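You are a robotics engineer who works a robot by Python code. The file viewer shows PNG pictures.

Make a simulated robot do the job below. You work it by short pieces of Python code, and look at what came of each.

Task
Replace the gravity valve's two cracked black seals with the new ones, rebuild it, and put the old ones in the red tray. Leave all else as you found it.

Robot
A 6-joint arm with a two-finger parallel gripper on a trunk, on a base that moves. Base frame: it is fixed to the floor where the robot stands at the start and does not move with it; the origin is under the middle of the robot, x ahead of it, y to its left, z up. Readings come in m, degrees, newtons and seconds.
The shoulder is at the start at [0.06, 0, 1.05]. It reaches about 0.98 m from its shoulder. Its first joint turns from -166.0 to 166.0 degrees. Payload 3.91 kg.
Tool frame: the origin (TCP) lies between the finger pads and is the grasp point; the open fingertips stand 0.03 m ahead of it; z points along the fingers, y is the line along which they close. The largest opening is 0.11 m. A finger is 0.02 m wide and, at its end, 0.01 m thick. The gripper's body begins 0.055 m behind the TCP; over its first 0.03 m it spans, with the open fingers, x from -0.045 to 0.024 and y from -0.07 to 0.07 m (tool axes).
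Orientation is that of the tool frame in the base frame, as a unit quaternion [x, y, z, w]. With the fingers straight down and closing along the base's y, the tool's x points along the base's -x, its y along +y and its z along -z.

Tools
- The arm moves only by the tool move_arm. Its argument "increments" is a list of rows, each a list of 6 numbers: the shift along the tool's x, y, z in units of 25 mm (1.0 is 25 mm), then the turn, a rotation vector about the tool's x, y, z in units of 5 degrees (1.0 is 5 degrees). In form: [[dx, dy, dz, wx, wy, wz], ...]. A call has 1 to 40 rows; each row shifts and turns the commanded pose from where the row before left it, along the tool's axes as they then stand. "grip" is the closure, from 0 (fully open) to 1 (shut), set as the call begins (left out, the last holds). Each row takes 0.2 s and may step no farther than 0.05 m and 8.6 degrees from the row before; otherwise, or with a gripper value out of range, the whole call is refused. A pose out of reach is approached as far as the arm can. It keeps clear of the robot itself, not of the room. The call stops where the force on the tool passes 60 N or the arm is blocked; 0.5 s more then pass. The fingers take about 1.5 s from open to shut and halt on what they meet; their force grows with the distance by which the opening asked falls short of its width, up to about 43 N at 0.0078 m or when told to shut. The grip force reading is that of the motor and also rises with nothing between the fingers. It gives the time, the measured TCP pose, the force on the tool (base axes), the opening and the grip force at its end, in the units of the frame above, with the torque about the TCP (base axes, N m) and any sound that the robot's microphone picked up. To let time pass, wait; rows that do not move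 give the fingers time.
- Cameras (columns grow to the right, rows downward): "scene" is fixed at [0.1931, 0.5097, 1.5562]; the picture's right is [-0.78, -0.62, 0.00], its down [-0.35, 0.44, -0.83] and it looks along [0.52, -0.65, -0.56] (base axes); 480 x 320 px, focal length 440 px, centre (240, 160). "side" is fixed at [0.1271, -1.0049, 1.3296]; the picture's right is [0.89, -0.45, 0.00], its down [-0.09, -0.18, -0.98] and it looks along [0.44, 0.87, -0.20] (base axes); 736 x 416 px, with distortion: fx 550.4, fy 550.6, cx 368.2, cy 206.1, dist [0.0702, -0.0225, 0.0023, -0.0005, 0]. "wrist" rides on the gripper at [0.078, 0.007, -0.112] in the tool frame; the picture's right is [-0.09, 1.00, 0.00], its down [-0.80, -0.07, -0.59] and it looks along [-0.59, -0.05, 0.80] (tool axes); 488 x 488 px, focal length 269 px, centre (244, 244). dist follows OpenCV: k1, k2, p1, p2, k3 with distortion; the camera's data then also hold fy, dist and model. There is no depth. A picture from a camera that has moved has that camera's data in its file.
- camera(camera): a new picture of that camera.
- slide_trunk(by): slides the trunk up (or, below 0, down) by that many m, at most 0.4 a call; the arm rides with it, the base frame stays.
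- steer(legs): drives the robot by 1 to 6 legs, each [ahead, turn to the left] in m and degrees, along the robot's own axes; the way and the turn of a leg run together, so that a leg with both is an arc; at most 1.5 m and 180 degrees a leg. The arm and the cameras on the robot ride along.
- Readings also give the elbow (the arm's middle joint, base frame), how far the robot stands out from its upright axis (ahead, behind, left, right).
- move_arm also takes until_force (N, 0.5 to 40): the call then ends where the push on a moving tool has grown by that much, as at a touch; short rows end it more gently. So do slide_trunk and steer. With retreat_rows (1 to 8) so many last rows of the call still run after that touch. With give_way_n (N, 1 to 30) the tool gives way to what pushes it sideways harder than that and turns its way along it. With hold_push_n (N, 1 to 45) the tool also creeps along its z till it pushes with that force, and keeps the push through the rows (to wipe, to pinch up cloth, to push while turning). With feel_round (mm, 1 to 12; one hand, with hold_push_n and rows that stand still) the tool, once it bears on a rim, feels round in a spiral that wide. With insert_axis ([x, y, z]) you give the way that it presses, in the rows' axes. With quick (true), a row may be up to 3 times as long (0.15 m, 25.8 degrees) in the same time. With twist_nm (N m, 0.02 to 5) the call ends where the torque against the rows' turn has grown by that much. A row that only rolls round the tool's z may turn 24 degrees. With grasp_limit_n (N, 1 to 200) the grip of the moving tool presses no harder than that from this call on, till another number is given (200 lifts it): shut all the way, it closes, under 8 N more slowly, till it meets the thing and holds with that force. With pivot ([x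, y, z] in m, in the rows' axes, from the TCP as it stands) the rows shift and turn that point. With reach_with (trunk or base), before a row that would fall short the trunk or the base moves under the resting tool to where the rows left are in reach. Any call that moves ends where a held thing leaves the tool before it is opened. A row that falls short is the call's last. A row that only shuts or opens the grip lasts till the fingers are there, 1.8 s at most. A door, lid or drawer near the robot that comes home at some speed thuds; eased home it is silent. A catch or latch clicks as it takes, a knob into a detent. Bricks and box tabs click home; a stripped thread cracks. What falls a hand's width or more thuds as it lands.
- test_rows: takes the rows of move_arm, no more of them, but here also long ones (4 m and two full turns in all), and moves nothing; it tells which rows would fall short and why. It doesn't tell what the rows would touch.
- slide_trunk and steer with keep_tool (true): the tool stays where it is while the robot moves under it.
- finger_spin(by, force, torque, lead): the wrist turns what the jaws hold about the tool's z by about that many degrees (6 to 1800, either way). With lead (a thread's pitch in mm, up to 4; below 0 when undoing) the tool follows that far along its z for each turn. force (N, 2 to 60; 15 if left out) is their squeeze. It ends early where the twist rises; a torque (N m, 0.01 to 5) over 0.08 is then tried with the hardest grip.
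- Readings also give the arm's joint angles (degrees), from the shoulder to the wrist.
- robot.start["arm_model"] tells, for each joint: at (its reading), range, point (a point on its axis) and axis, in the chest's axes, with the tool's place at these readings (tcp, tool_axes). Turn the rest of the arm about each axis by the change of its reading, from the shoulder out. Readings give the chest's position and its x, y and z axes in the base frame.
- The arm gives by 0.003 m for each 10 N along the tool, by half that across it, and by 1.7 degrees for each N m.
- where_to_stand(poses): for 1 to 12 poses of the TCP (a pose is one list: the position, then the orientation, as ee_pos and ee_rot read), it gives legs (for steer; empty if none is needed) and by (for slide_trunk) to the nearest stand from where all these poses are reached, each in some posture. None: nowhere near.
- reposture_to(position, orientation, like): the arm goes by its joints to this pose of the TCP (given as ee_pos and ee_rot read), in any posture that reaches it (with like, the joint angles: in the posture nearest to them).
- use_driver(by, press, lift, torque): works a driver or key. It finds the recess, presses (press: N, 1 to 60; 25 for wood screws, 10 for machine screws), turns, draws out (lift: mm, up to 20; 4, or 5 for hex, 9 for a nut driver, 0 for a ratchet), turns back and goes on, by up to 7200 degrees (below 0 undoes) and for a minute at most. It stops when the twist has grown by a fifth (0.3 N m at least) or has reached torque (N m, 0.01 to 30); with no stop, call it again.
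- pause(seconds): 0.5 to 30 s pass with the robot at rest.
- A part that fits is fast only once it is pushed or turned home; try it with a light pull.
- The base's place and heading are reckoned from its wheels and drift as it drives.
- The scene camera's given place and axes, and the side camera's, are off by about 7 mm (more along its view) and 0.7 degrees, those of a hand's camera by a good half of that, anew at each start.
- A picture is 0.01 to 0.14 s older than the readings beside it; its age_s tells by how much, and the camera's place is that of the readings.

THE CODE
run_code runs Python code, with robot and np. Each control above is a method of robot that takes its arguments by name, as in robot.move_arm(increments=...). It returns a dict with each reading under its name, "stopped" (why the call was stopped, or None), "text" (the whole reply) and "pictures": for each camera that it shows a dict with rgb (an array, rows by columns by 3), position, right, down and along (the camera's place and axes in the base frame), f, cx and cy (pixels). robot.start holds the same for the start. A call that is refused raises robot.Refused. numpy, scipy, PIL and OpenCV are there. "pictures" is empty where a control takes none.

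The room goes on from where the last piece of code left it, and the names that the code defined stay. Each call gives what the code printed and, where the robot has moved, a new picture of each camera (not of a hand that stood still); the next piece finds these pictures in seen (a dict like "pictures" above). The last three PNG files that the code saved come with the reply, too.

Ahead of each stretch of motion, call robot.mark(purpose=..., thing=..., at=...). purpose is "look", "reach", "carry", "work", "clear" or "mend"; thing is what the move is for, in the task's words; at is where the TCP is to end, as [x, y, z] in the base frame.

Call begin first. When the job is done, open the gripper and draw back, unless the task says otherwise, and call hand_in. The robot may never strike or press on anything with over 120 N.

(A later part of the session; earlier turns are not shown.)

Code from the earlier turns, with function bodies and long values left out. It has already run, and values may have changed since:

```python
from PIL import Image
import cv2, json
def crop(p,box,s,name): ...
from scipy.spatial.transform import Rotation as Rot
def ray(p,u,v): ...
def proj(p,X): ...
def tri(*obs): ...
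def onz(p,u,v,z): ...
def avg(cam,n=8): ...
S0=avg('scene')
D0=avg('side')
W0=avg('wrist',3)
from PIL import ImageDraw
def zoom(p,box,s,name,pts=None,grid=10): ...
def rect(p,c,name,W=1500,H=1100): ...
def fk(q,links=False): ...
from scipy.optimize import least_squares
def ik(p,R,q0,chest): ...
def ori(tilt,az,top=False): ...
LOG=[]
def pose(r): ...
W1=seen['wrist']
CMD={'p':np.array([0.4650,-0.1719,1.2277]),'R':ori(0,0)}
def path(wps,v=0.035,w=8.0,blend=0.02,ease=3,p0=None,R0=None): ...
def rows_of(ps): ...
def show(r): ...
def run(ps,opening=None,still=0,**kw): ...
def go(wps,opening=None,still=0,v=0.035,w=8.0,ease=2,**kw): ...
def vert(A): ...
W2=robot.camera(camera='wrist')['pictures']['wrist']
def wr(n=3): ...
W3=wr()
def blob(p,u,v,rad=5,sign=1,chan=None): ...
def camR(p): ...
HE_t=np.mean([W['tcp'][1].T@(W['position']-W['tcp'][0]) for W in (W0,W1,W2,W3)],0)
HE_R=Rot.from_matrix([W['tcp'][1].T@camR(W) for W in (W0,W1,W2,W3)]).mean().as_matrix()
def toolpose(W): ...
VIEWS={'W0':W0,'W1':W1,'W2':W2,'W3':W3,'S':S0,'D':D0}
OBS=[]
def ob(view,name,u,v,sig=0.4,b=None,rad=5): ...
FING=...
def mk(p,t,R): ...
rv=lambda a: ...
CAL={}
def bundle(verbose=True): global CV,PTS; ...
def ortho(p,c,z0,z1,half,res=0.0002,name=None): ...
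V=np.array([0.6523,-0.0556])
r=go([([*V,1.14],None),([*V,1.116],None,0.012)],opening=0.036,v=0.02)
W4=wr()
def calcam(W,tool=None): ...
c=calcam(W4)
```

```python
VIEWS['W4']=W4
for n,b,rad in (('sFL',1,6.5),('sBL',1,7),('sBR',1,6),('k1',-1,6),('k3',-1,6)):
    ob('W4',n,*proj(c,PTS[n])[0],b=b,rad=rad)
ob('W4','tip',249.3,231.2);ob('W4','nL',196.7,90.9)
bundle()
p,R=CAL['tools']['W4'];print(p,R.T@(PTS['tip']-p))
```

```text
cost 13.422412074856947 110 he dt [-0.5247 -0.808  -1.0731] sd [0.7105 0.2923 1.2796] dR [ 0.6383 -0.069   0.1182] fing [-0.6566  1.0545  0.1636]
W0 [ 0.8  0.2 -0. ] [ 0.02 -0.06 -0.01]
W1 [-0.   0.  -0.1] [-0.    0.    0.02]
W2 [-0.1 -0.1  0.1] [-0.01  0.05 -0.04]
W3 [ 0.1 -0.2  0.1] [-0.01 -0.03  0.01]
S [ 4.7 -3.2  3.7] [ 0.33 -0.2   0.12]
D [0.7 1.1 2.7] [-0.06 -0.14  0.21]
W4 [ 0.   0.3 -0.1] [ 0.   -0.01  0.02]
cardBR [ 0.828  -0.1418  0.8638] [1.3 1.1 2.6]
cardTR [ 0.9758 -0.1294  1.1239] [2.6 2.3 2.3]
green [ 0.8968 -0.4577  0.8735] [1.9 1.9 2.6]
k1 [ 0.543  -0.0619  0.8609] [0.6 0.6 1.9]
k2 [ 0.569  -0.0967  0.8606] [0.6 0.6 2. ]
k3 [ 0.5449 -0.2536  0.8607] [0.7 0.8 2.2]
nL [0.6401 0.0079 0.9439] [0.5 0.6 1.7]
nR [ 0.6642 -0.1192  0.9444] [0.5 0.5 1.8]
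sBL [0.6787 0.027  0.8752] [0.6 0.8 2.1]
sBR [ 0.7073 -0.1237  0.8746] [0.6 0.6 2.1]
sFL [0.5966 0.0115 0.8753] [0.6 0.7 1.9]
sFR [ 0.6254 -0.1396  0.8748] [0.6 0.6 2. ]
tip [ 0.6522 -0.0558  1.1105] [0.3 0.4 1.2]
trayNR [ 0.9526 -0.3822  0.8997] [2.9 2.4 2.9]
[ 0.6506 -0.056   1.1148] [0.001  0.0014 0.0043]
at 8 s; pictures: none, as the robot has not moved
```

```python
r=run([(CMD['p']+[0.0016,0.0002,0],CMD['R'])],opening=0.0,still=4,grasp_limit_n=30)
robot.mark(purpose='work',thing="valve's tip",at=[*V,1.14])
P_tipgrip=pose(r);C_tipgrip=r['cmd']
p=CMD['p'].copy()
r=run([(p+[0,0,d],CMD['R']) for d in (0.002,0.004,0.007,0.010,0.014,0.018)],until_force=12)
W5=wr()
zoom(W5,(140,20,360,290),4,'a.png',grid=20)
```

```text
t 9.2 p [ 0.6523 -0.0555  1.1138] dp_mm [-1.6 -0.1 -2.2] dR [-0.02  0.26  0.  ] F [-0.8, -0.3, 1.4] T [0.0, -0.01, 0.0] open 0.021 gf 25.3 q [6.1, 17.9, 0.0, 93.4, -0.1, 69.0, 113.9] stopped None
   | mean force: [-0.48, 0.05, 0.59]
   | joints allow a turn about the tool's z of: [50.0, -280.0]
t 10.5 p [ 0.6524 -0.0556  1.1165] dp_mm [ -1.5  -0.2 -17.5] dR [-0.02  0.26  0.  ] F [-0.3, 0.1, 0.9] T [0.03, 0.02, 0.04] open 0.021 gf 25.7 q [6.1, 17.9, 0.0, 93.3, -0.1, 69.1, 113.9] stopped stopped in row 4: the force on the tool changed by as much as was asked; the commanded pose now lies on the row's line, as far along as the tool got
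   | joints allow a turn about the tool's z of: [50.0, -280.0]
   | stopped in row 4: the force on the tool changed by as much as was asked; the commanded pose now lies on the row's line, as far along as the tool got
at 11 s; pictures: scene, wrist, side, a.png
```

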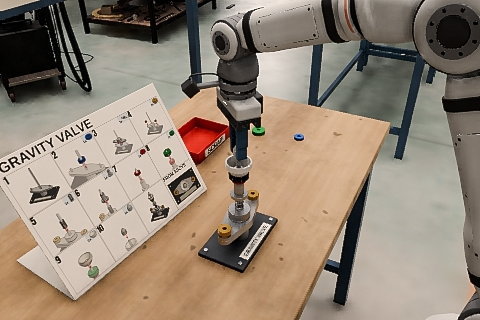

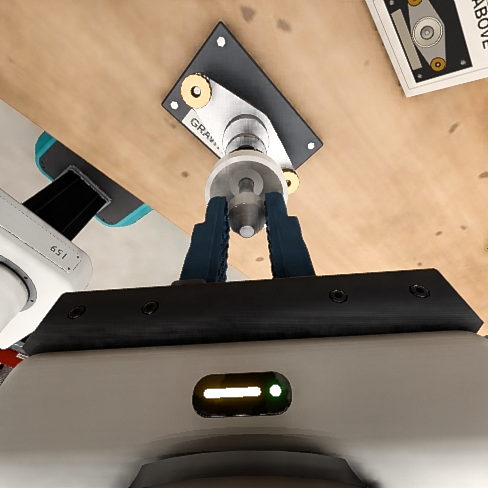

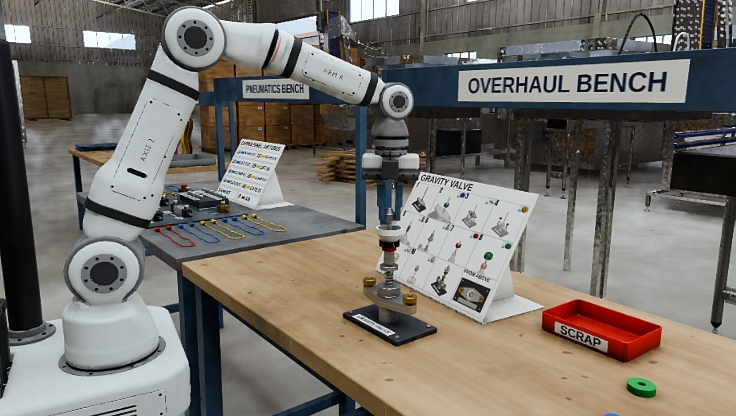

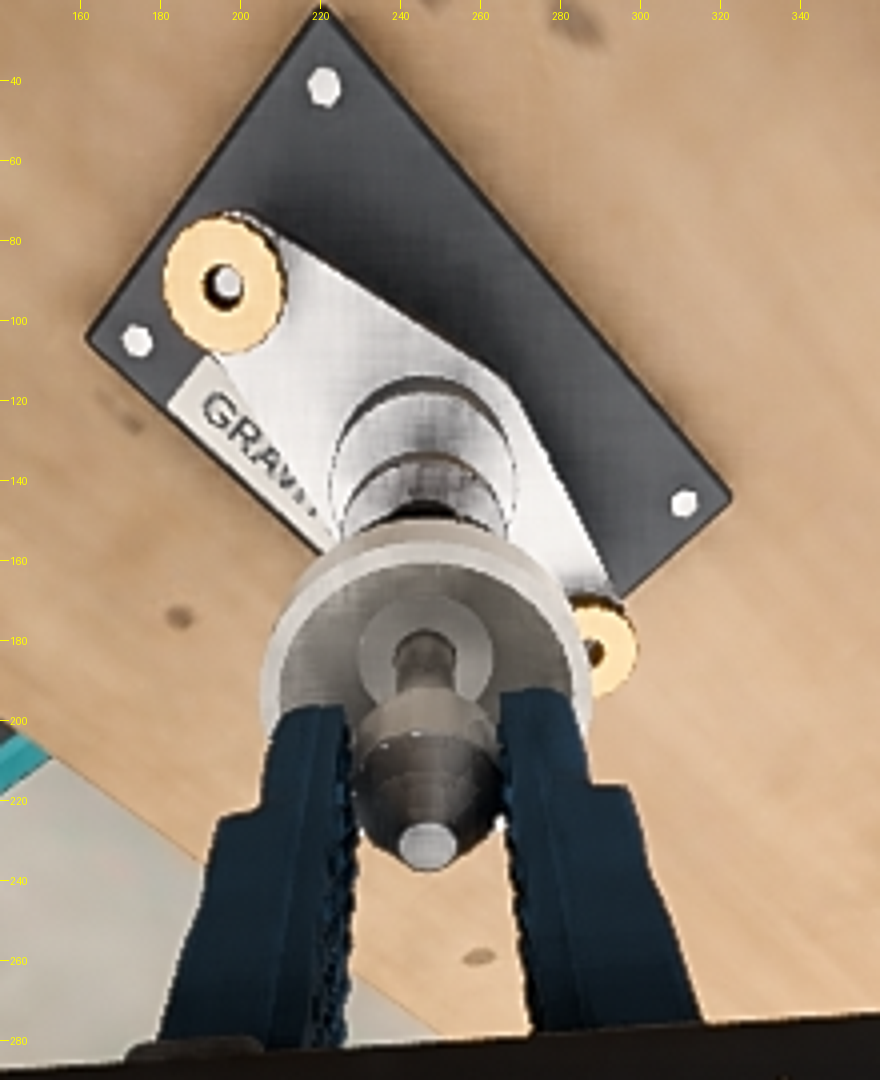

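```python
CMD['p']=np.array([0.6539,-0.0554,1.1158])
robot.mark(purpose='work',thing="valve's tip",at=[*V,1.116])
r=run([(CMD['p'].copy(),vert(60+a)) for a in (3,8,15,24,34,44,53,60)],twist_nm=0.45,still=2)
W6=wr()
zoom(W6,(140,20,360,290),4,'a.png',grid=20)
```

```text
t 13.0 p [ 0.6523 -0.0554  1.1162] dp_mm [-1.6  0.   0.4] dR [-0.1   0.06  0.16] F [-2.7, 1.7, 0.6] T [0.02, -0.01, -0.04] open 0.0199 gf 25.0 q [6.1, 17.8, 0.0, 93.4, -0.2, 68.8, 53.8] stopped None
   | mean force: [-1.89, 2.1, 0.91]
   | joints allow a turn about the tool's z of: [110.0, -220.0]
at 13 s; pictures: scene, wrist, side, a.png
```

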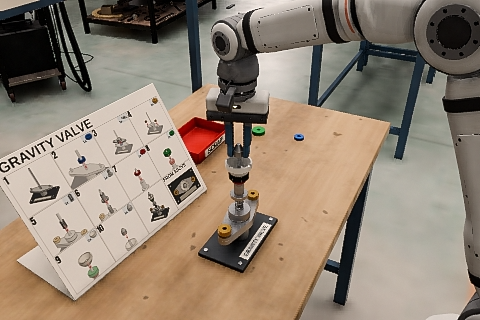

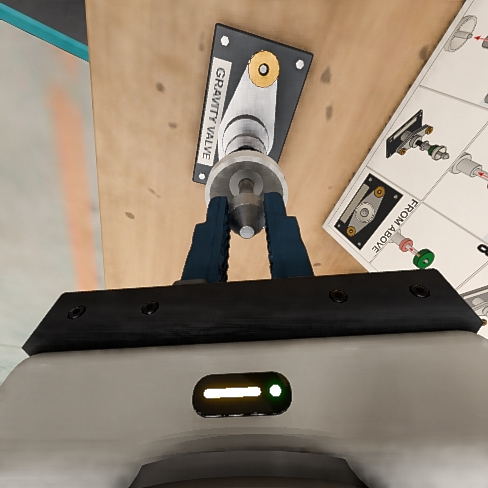

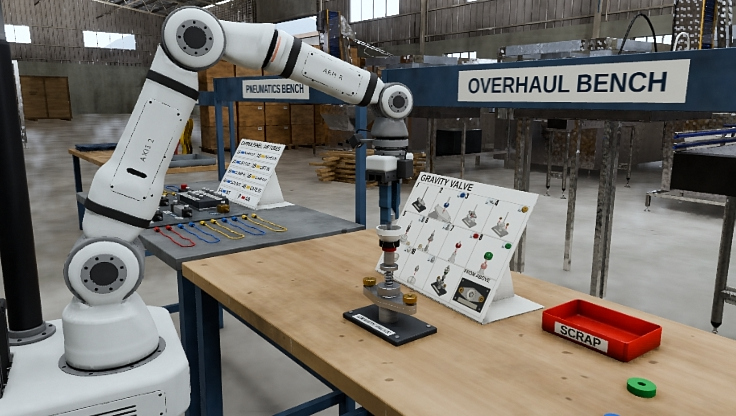

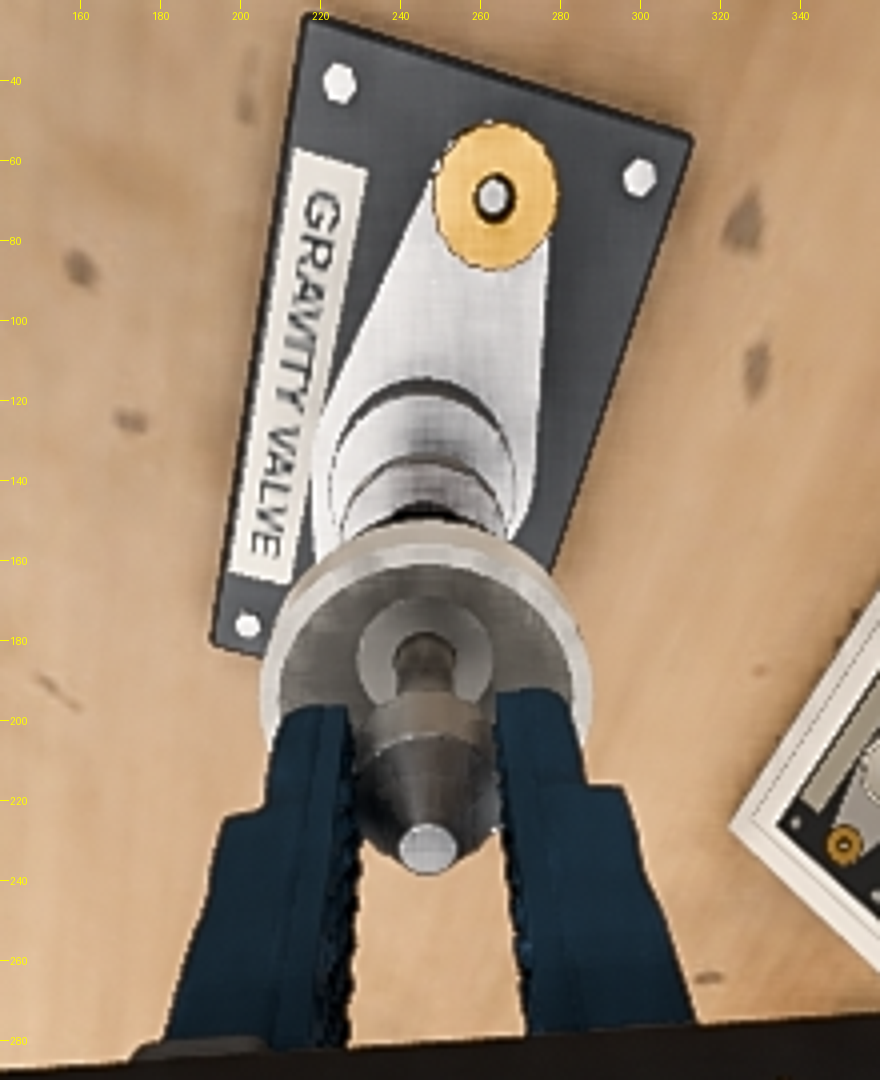

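```python
p=CMD['p'].copy()
angs=[8,24,44,64,84,104,124,140,150]
r=run([(p+[0,0,0.0015*a/150],vert(120+a)) for a in angs],twist_nm=0.45,still=3)
W7=wr()
zoom(W7,(140,20,360,290),4,'a.png',grid=20)
def still(cam,n=4):
    ps=[robot.camera(camera=cam)['pictures'][cam] for _ in range(n)]
    q=dict(CV['D' if cam=='side' else 'S']);q['rgb']=np.mean([p['rgb'] for p in ps],0).round().astype(np.uint8);return q
a=ortho(CV['D'],V,1.05,1.125,0.03,res=0.0001);b=ortho(still('side'),V,1.05,1.125,0.03,res=0.0001)
Image.fromarray(np.hstack([a,b])).save('b.png')
```

```text
t 15.5 p [ 0.6524 -0.0558  1.1166] dp_mm [-1.5 -0.4 -0.7] dR [ 0.16 -0.    0.24] F [-2.9, -1.0, -3.9] T [0.02, -0.08, 0.01] open 0.0199 gf 25.0 q [6.2, 17.7, 0.0, 93.4, 0.1, 68.9, -96.5] stopped None
   | mean force: [-2.73, -1.54, -3.65]
   | joints allow a turn about the tool's z of: [260.0, -70.0]
at 16 s; pictures: scene, wrist, side, a.png, b.png
```

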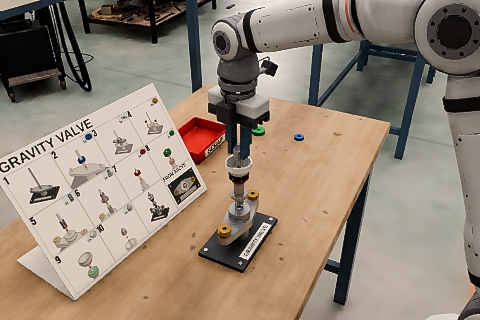

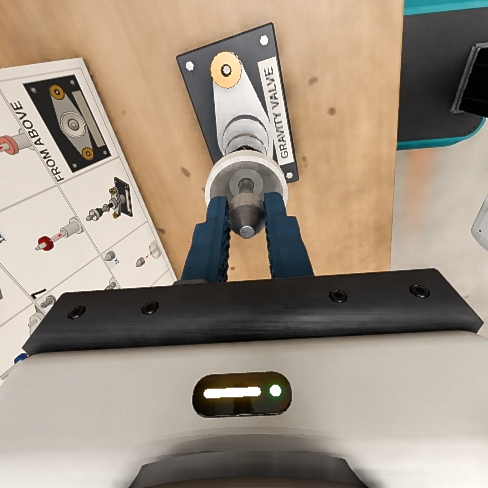

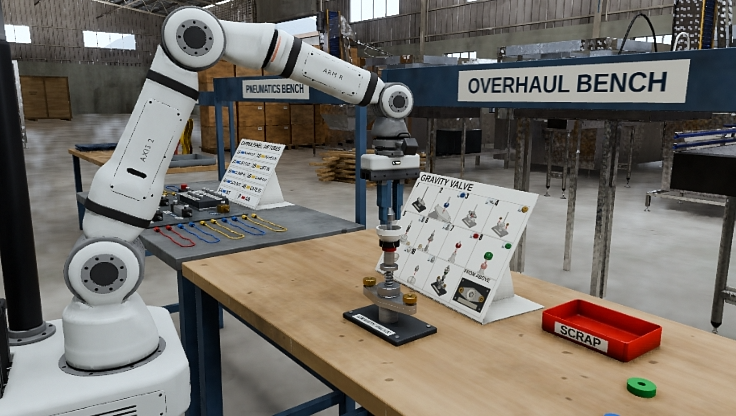

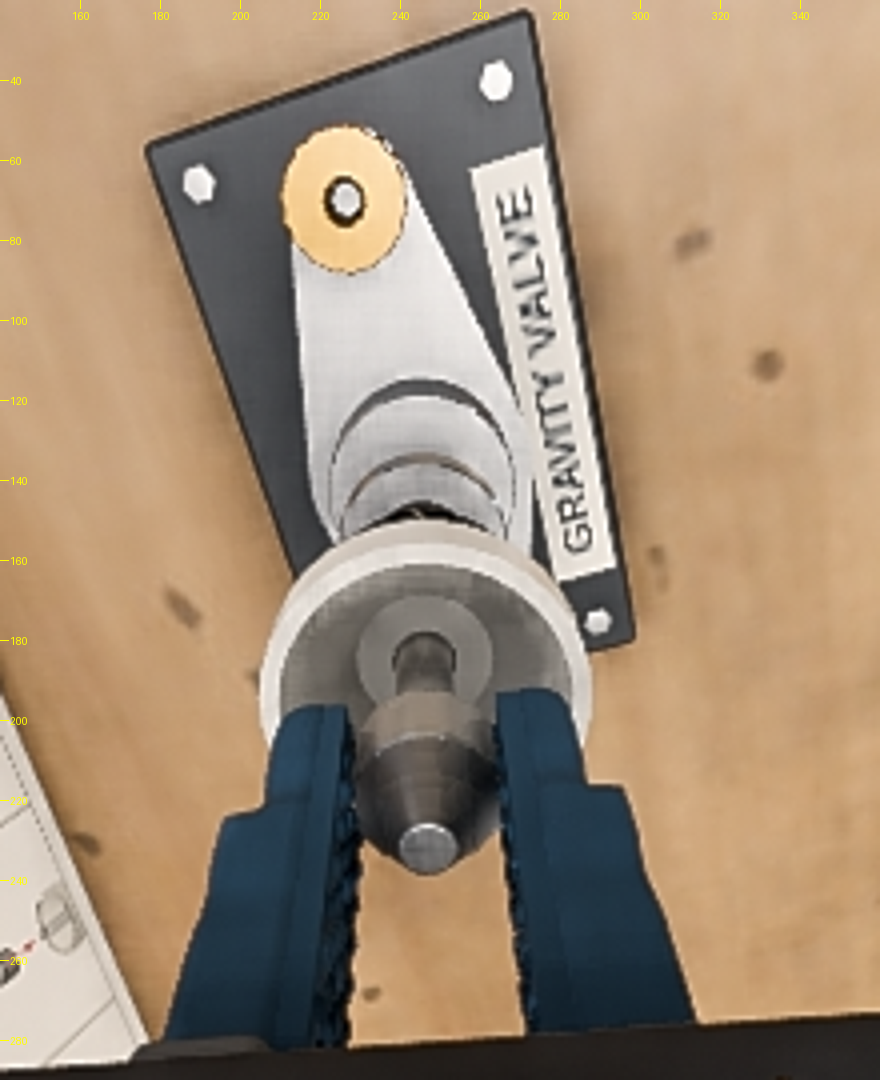

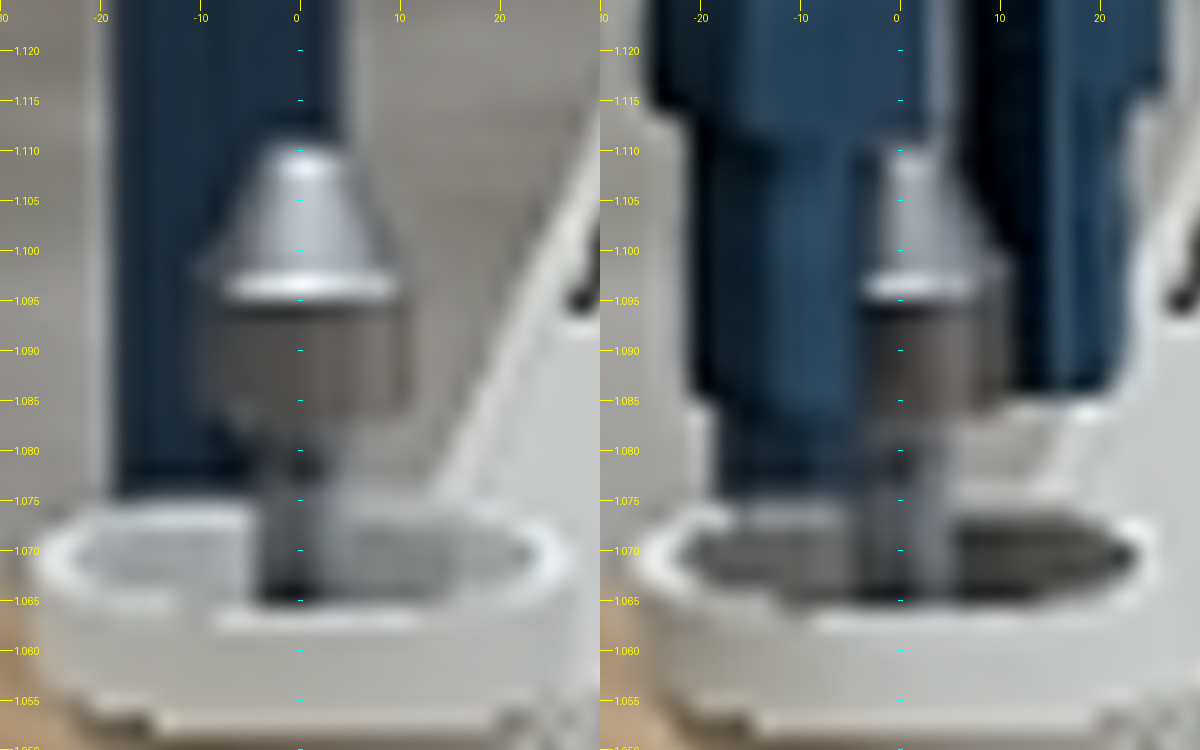

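```python
CMD['p']=CMD['p']
p=CMD['p'].copy()
r=run([(p+[-0.0004,-0.0002,d],CMD['R']) for d in (0.001,0.003,0.005,0.007,0.009,0.012,0.016,0.020,0.024)],opening=0,grasp_limit_n=200,until_force=22)
W8=wr()
zoom(W8,(140,20,360,290),4,'a.png',grid=20)
a=ortho(CV['D'],V,1.05,1.145,0.03,res=0.0001);b=ortho(still('side'),V,1.05,1.145,0.03,res=0.0001)
Image.fromarray(np.hstack([a,b])).save('b.png')
```

```text
t 17.4 p [ 0.6525 -0.0558  1.117 ] dp_mm [ -1.   -0.2 -24.3] dR [ 0.08  0.41 -0.16] F [-1.9, -0.9, -4.0] T [0.02, 0.05, 0.01] open 0.0194 gf 42.1 q [6.2, 17.9, 0.0, 93.2, 0.1, 69.3, -96.2] stopped stopped in row 7: the force on the tool changed by as much as was asked; the commanded pose now lies on the row's line, as far along as the tool got
   | joints allow a turn about the tool's z of: [260.0, -70.0]
   | stopped in row 7: the force on the tool changed by as much as was asked; the commanded pose now lies on the row's line, as far along as the tool got
at 17 s; pictures: scene, wrist, side, a.png, b.png
```

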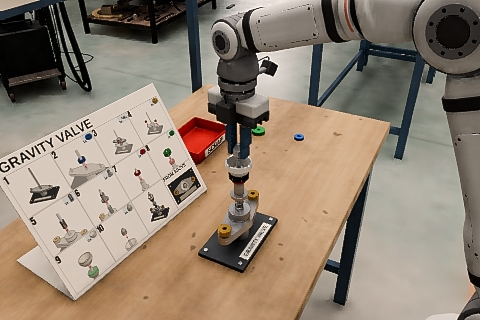

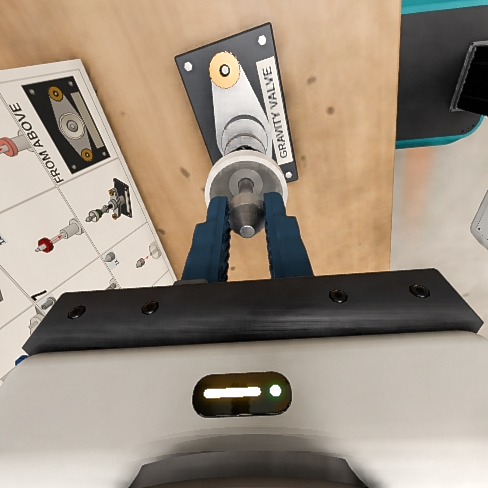

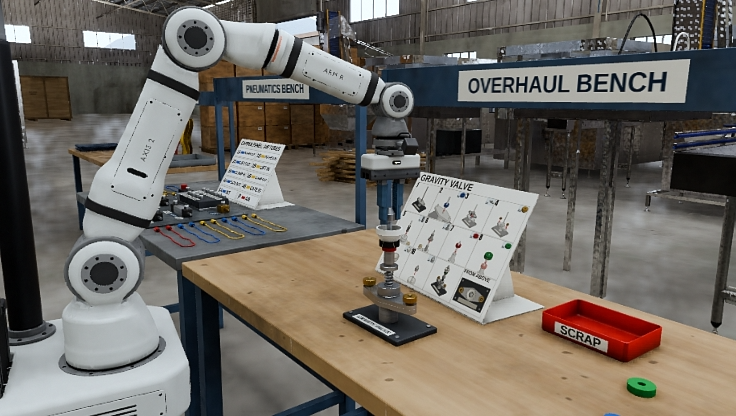

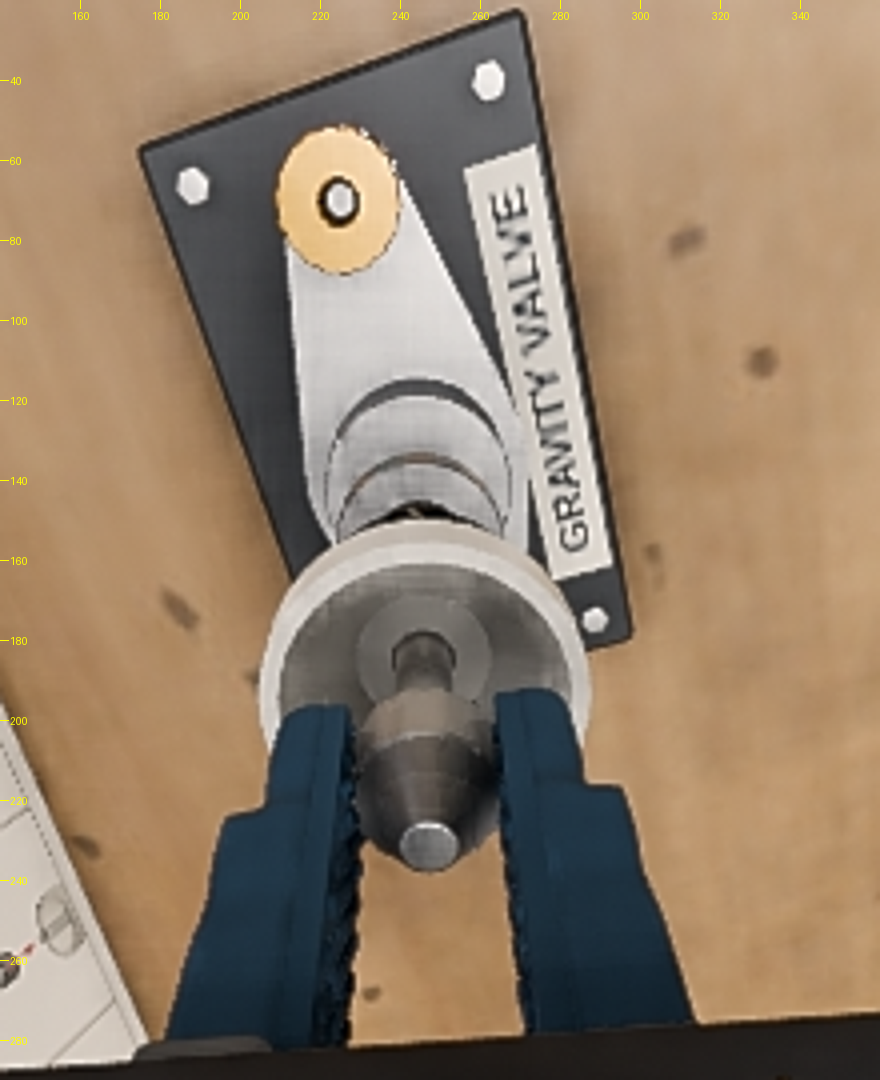

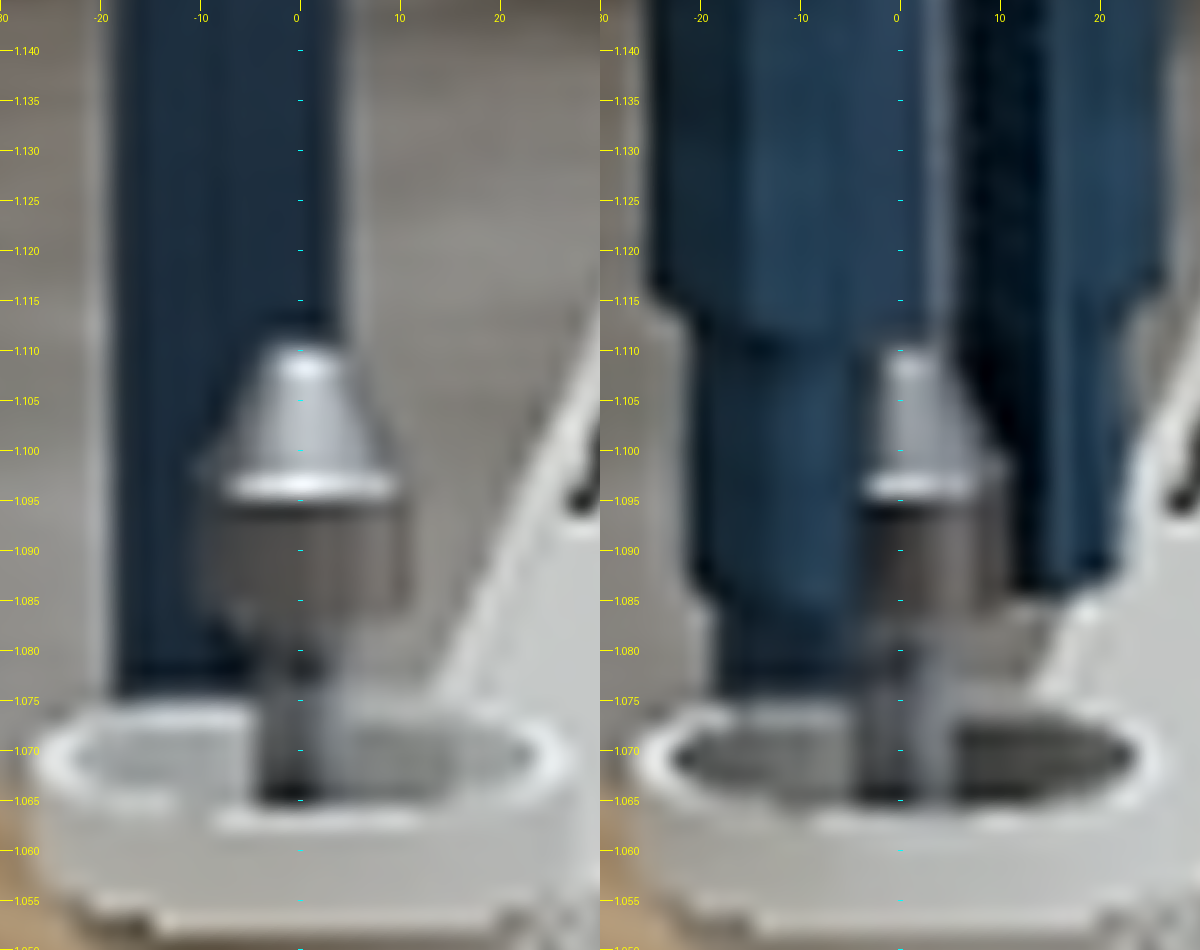

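```python
CMD['p']=p+[-0.0004,-0.0002,0.0]
def cz(W,box,s,gain=1):
    a=W['rgb'][box[1]:box[3],box[0]:box[2]].astype(float)
    a=np.clip((a-a.mean())*gain+128,0,255).astype(np.uint8) if gain!=1 else a.astype(np.uint8)
    return cv2.resize(a,None,fx=s,fy=s,interpolation=cv2.INTER_CUBIC)
W8=wr(12)
ims=[cz(W,(220,172,276,244),9,1.6) for W in (W4,W5,W6,W7,W8)]
Image.fromarray(np.vstack([np.hstack(ims[:3]),np.hstack(ims[3:]+[ims[0]*0])])).save('a.png')
zoom(W8,(0,150,200,330),7,'b.png',grid=20)
zoom(W6,(340,0,488,290),5,'c.png',grid=20)
```

```text
at 17 s; pictures: a.png, b.png, c.png
```

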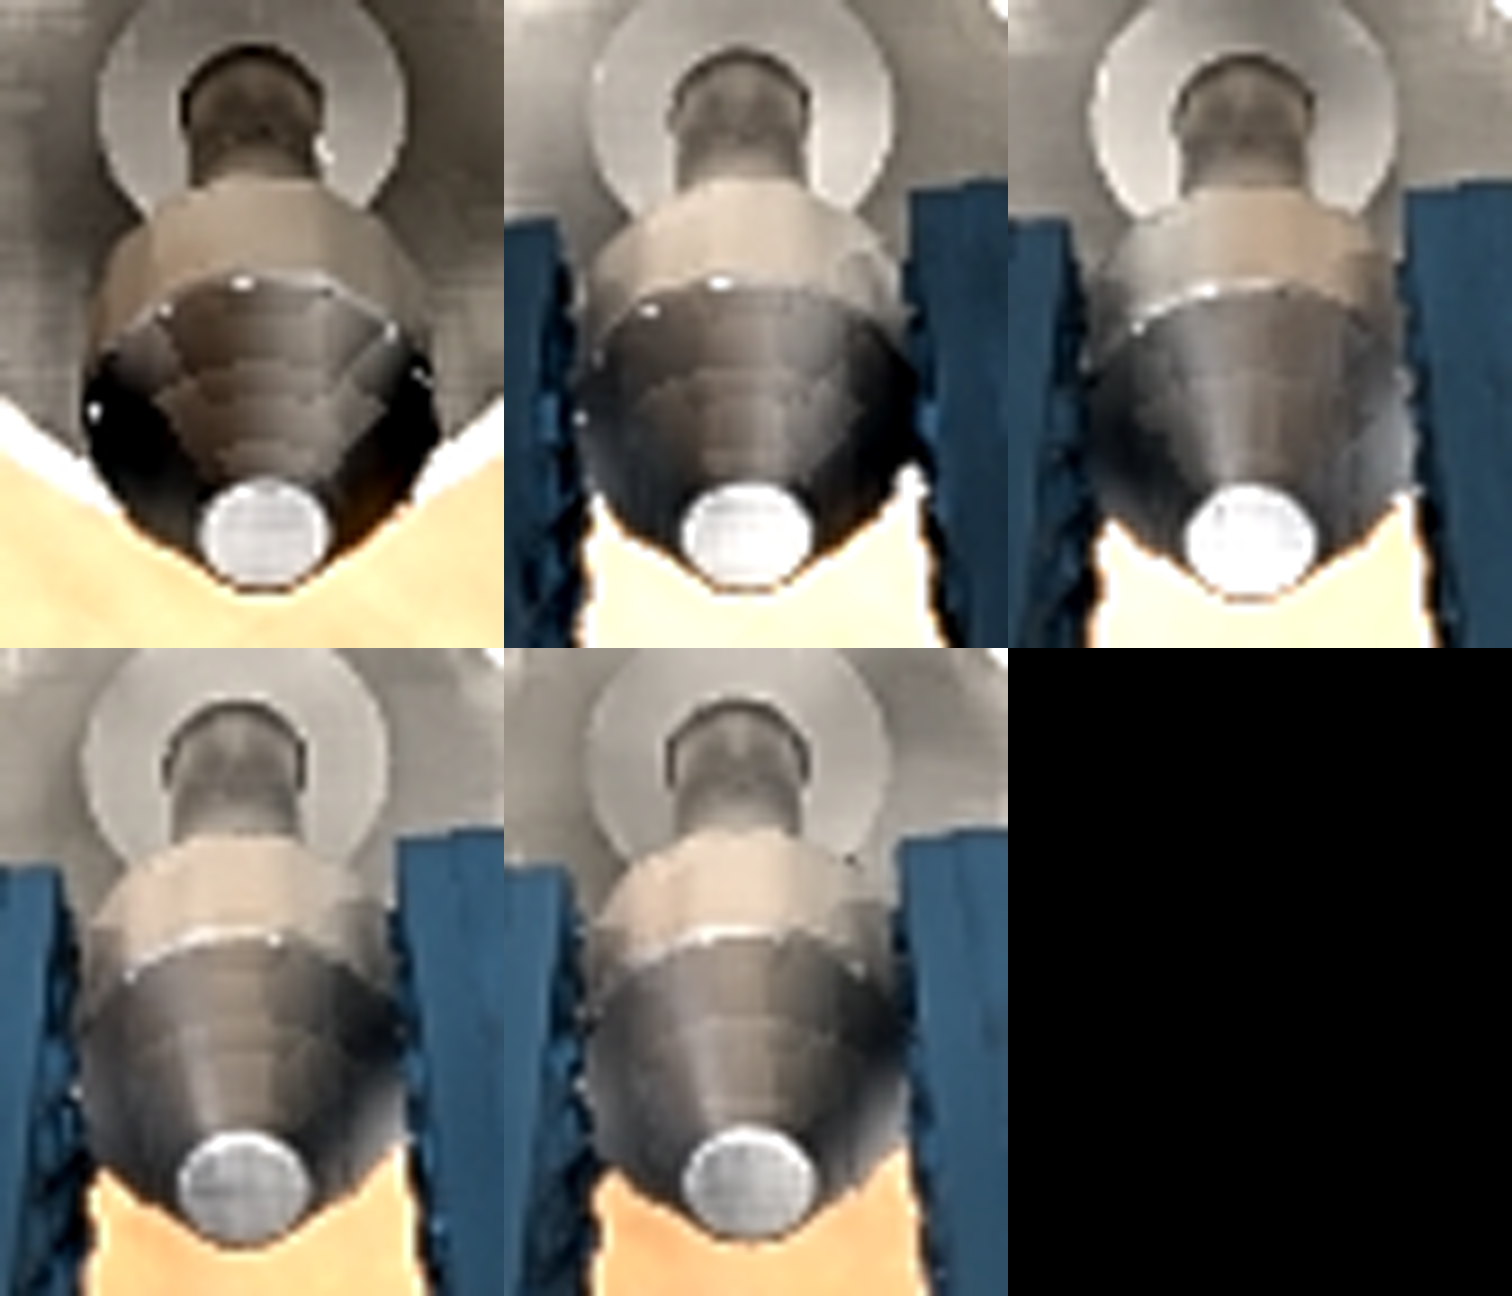

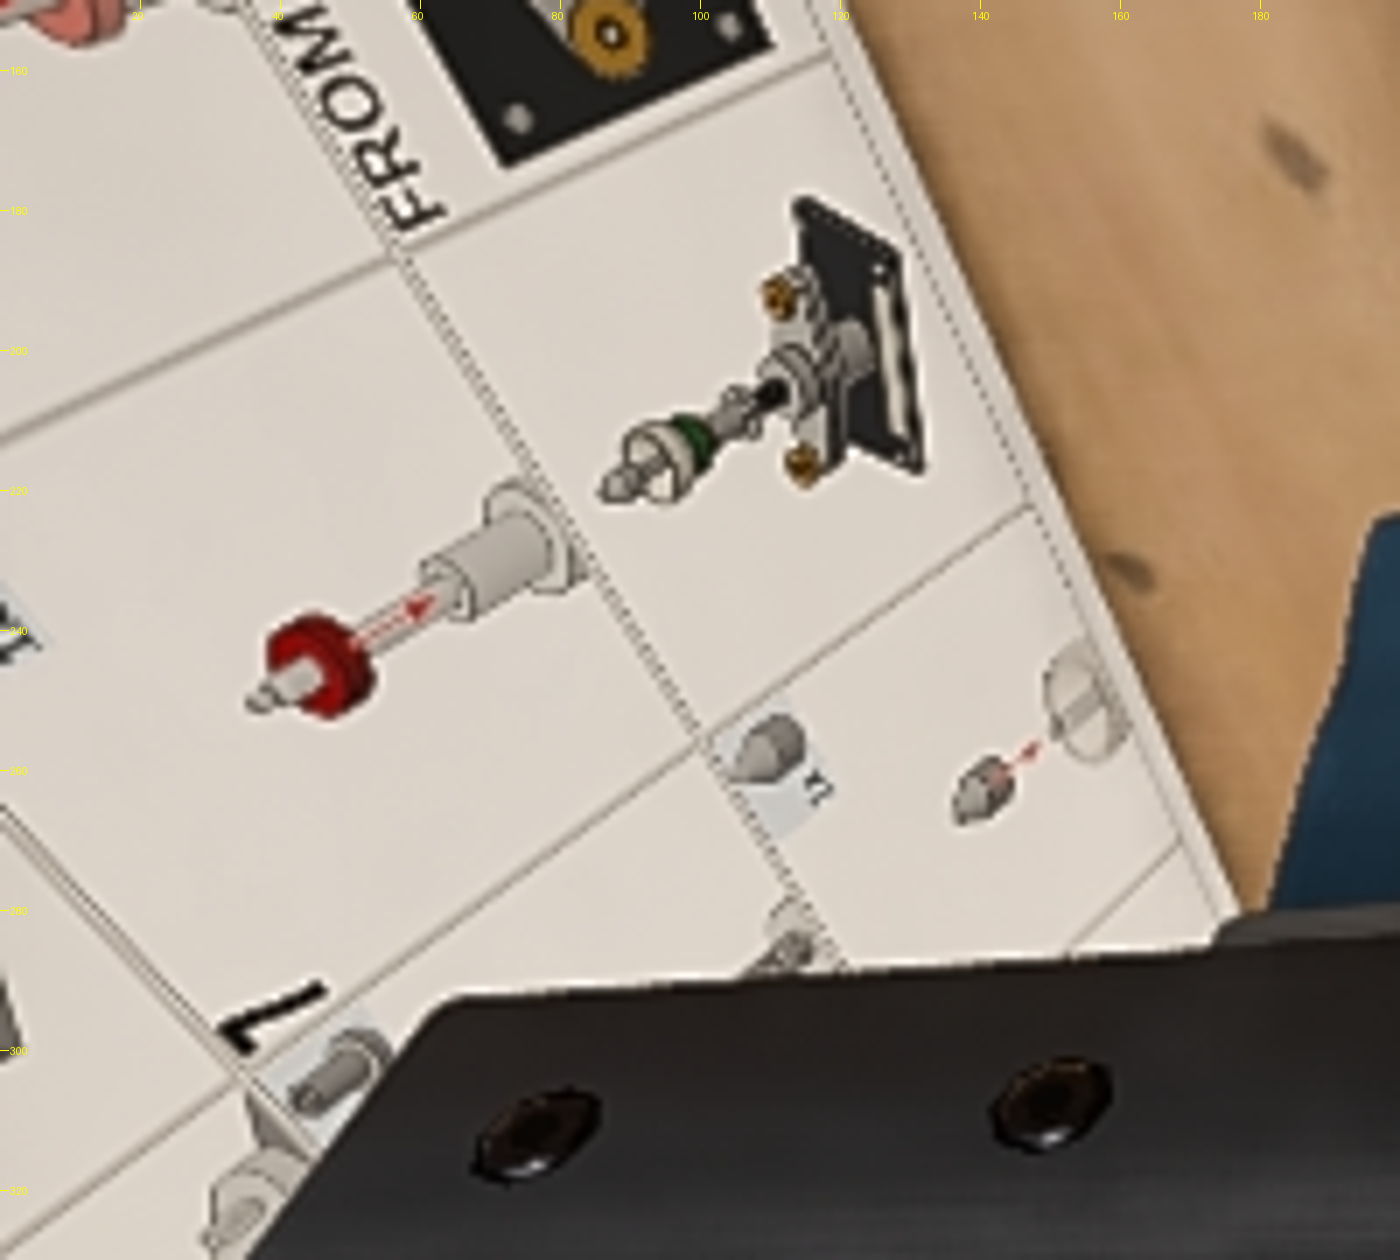

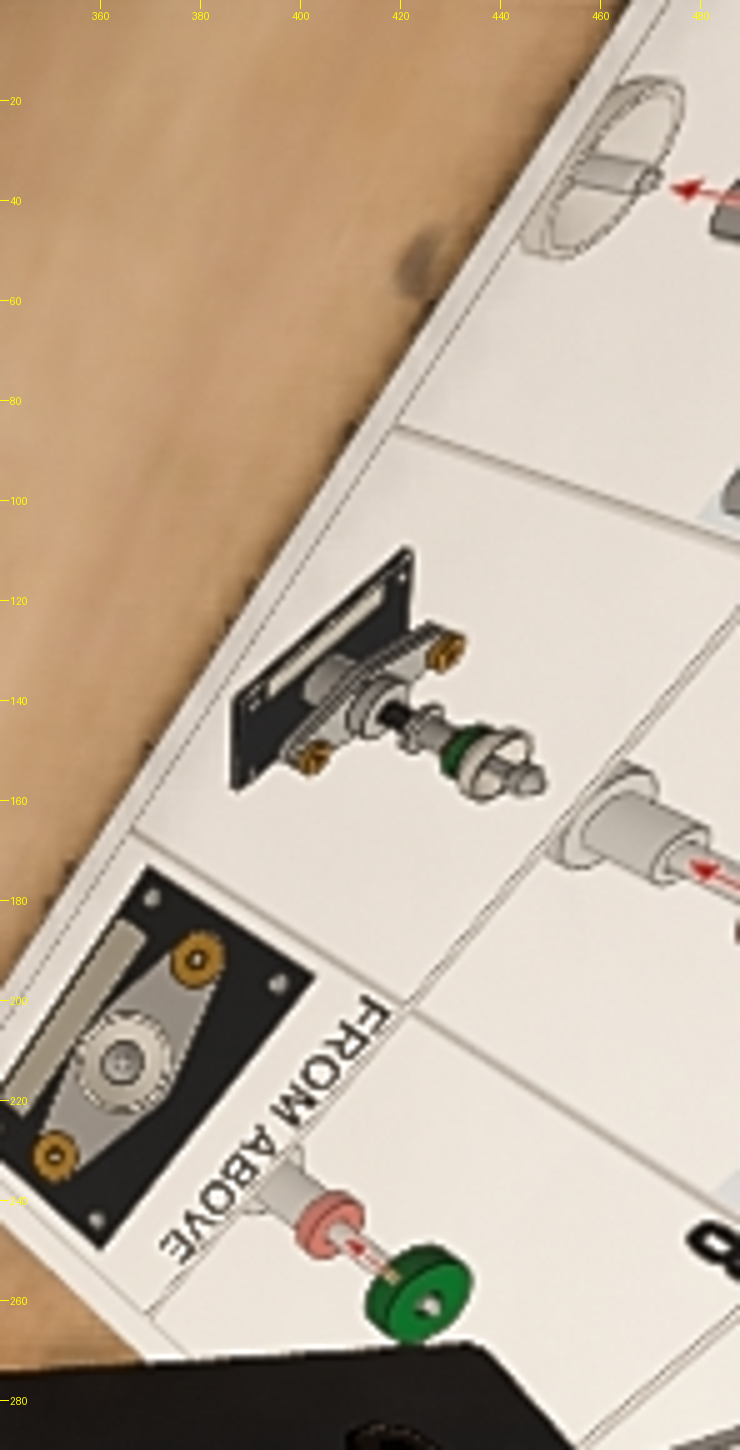

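```python
robot.mark(purpose='work',thing="valve's tip",at=[*V,1.118])
r=robot.finger_spin(by=-540,force=25,lead=-0.8);LOG.append(r)
print(r['text'])
W9=wr()
zoom(W9,(140,20,360,290),4,'a.png',grid=20)
a=ortho(CV['D'],V,1.05,1.145,0.03,res=0.0001);b=ortho(still('side'),V,1.05,1.145,0.03,res=0.0001)
Image.fromarray(np.hstack([a,b])).save('b.png')
```

```text
time_s: 58.4
ee_pos: [0.651, -0.0561, 1.117]
ee_rot: [0.708, -0.706, 0.002, -0.002]
wrist_force: [-0.2, -0.2, -0.4]
mean force: [0.03, -0.11, 0.26]
torque: [0.02, 0.01, 0.01]
opening: 0.0319
grip_force: 0.0
joint angles: [6.2, 17.5, 0.0, 93.5, 0.1, 68.6, -96.5]
elbow: [0.2932, -0.0185, 1.4194]
trunk travel left (down, up): [-0.475, 0.135]
robot x, y, heading: [0.0776, 0.0049, -0.0]
stands out: [0.629, 0.26, 0.263, 0.263]
chest position: [0.0782, -0.0009, 1.0492]
chest axes: [[1.0, -0.0004, -0.0001], [0.0004, 1.0, 0.0], [0.0001, 0.0, 1.0]]
fingers rolled: -540.0
strokes: 4
at 58 s; pictures: scene, wrist, side, a.png, b.png
```

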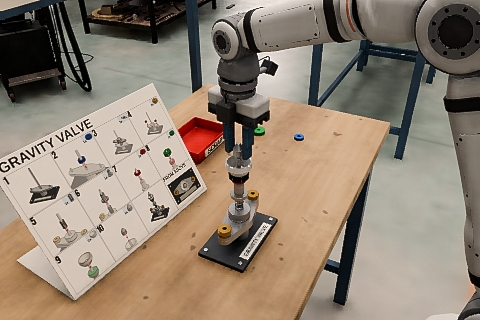

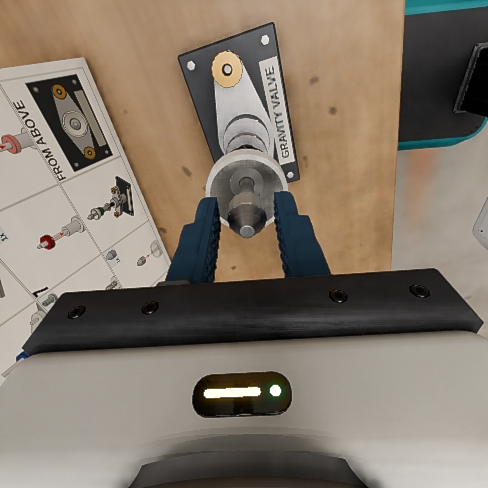

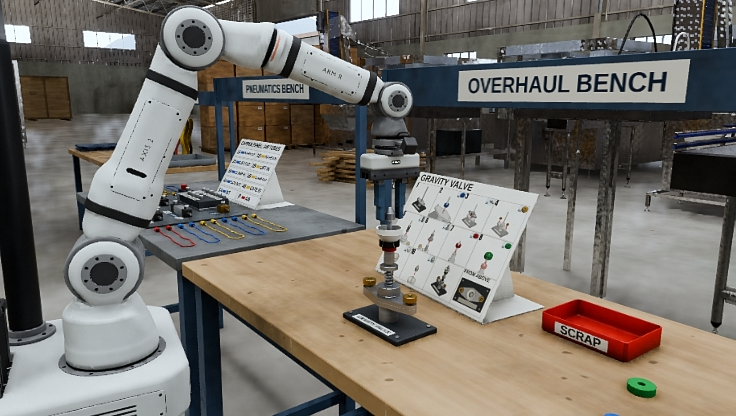

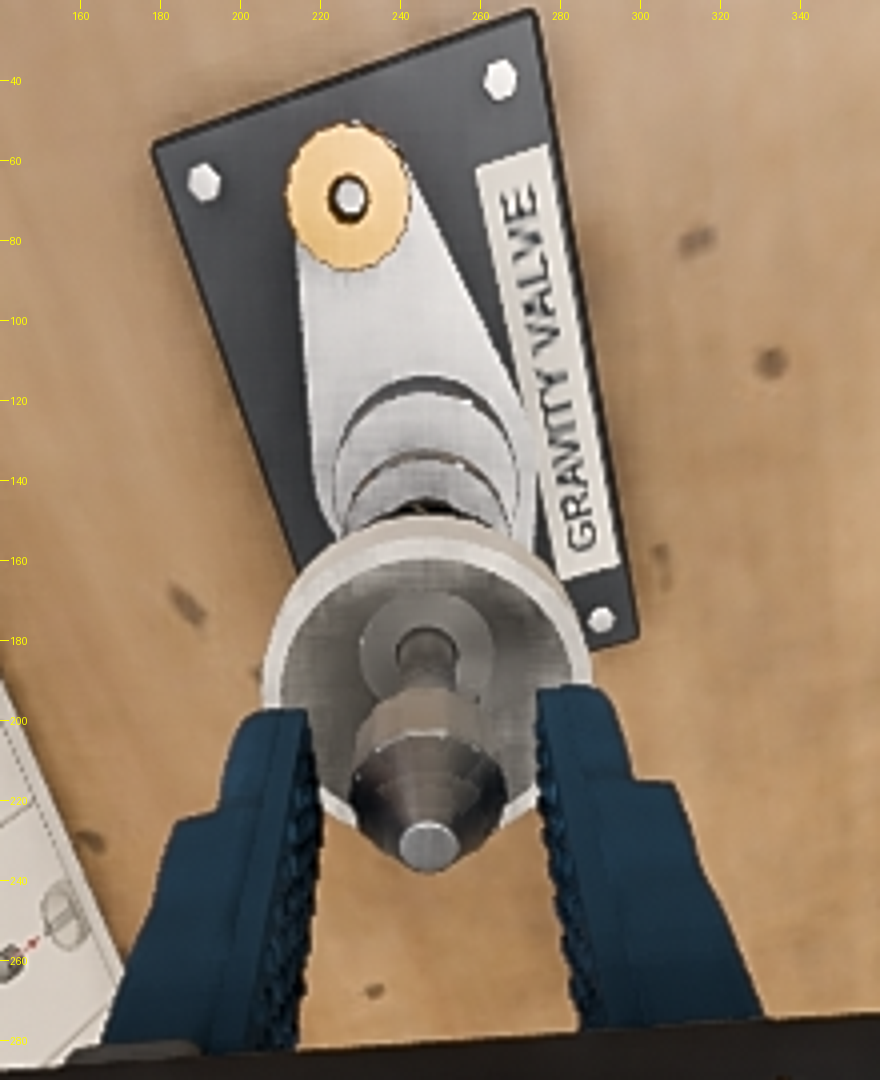

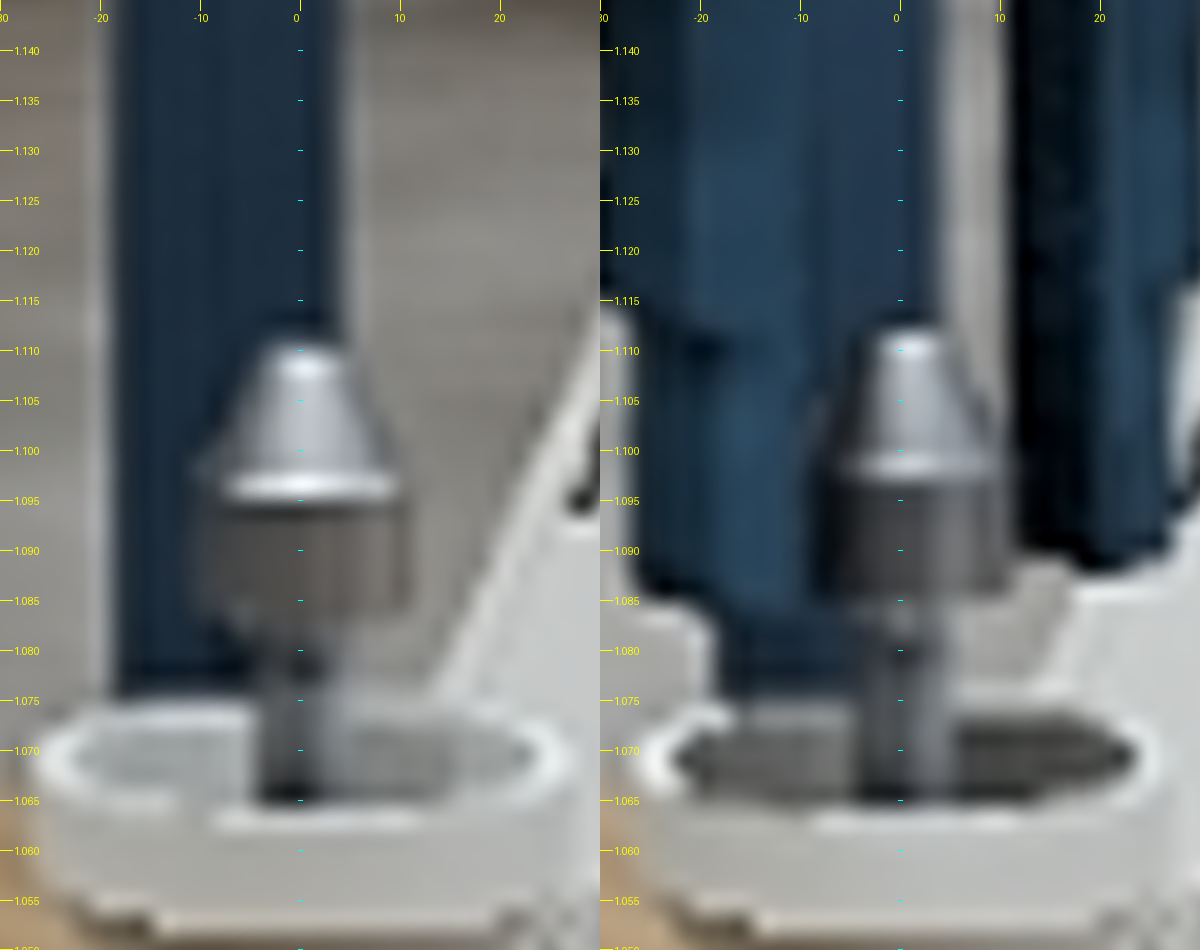

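```python
r=robot.finger_spin(by=-1440,force=20,lead=-0.8);LOG.append(r)
print(r['text'])
W10=wr()
zoom(W10,(140,20,360,290),4,'a.png',grid=20)
a=ortho(CV['D'],V,1.05,1.145,0.03,res=0.0001);b=ortho(still('side'),V,1.05,1.145,0.03,res=0.0001)
Image.fromarray(np.hstack([a,b])).save('b.png')
```

```text
time_s: 132.7
ee_pos: [0.6518, -0.0564, 1.1205]
ee_rot: [0.145, 0.989, 0.002, 0.008]
wrist_force: [-0.5, 0.4, -0.2]
mean force: [0.36, 0.23, -0.05]
torque: [0.01, -0.01, -0.02]
opening: 0.0322
grip_force: 0.0
joint angles: [6.3, 17.1, 0.0, 93.9, 0.4, 68.2, 10.1]
elbow: [0.2915, -0.0195, 1.4221]
trunk travel left (down, up): [-0.475, 0.135]
robot x, y, heading: [0.0776, 0.0049, -0.0]
stands out: [0.62, 0.26, 0.263, 0.263]
chest position: [0.0782, -0.0009, 1.0492]
chest axes: [[1.0, -0.0004, -0.0001], [0.0004, 1.0, 0.0], [0.0001, 0.0, 1.0]]
fingers rolled: -853.0
strokes: 7
at 133 s; pictures: scene, wrist, side, a.png, b.png
```

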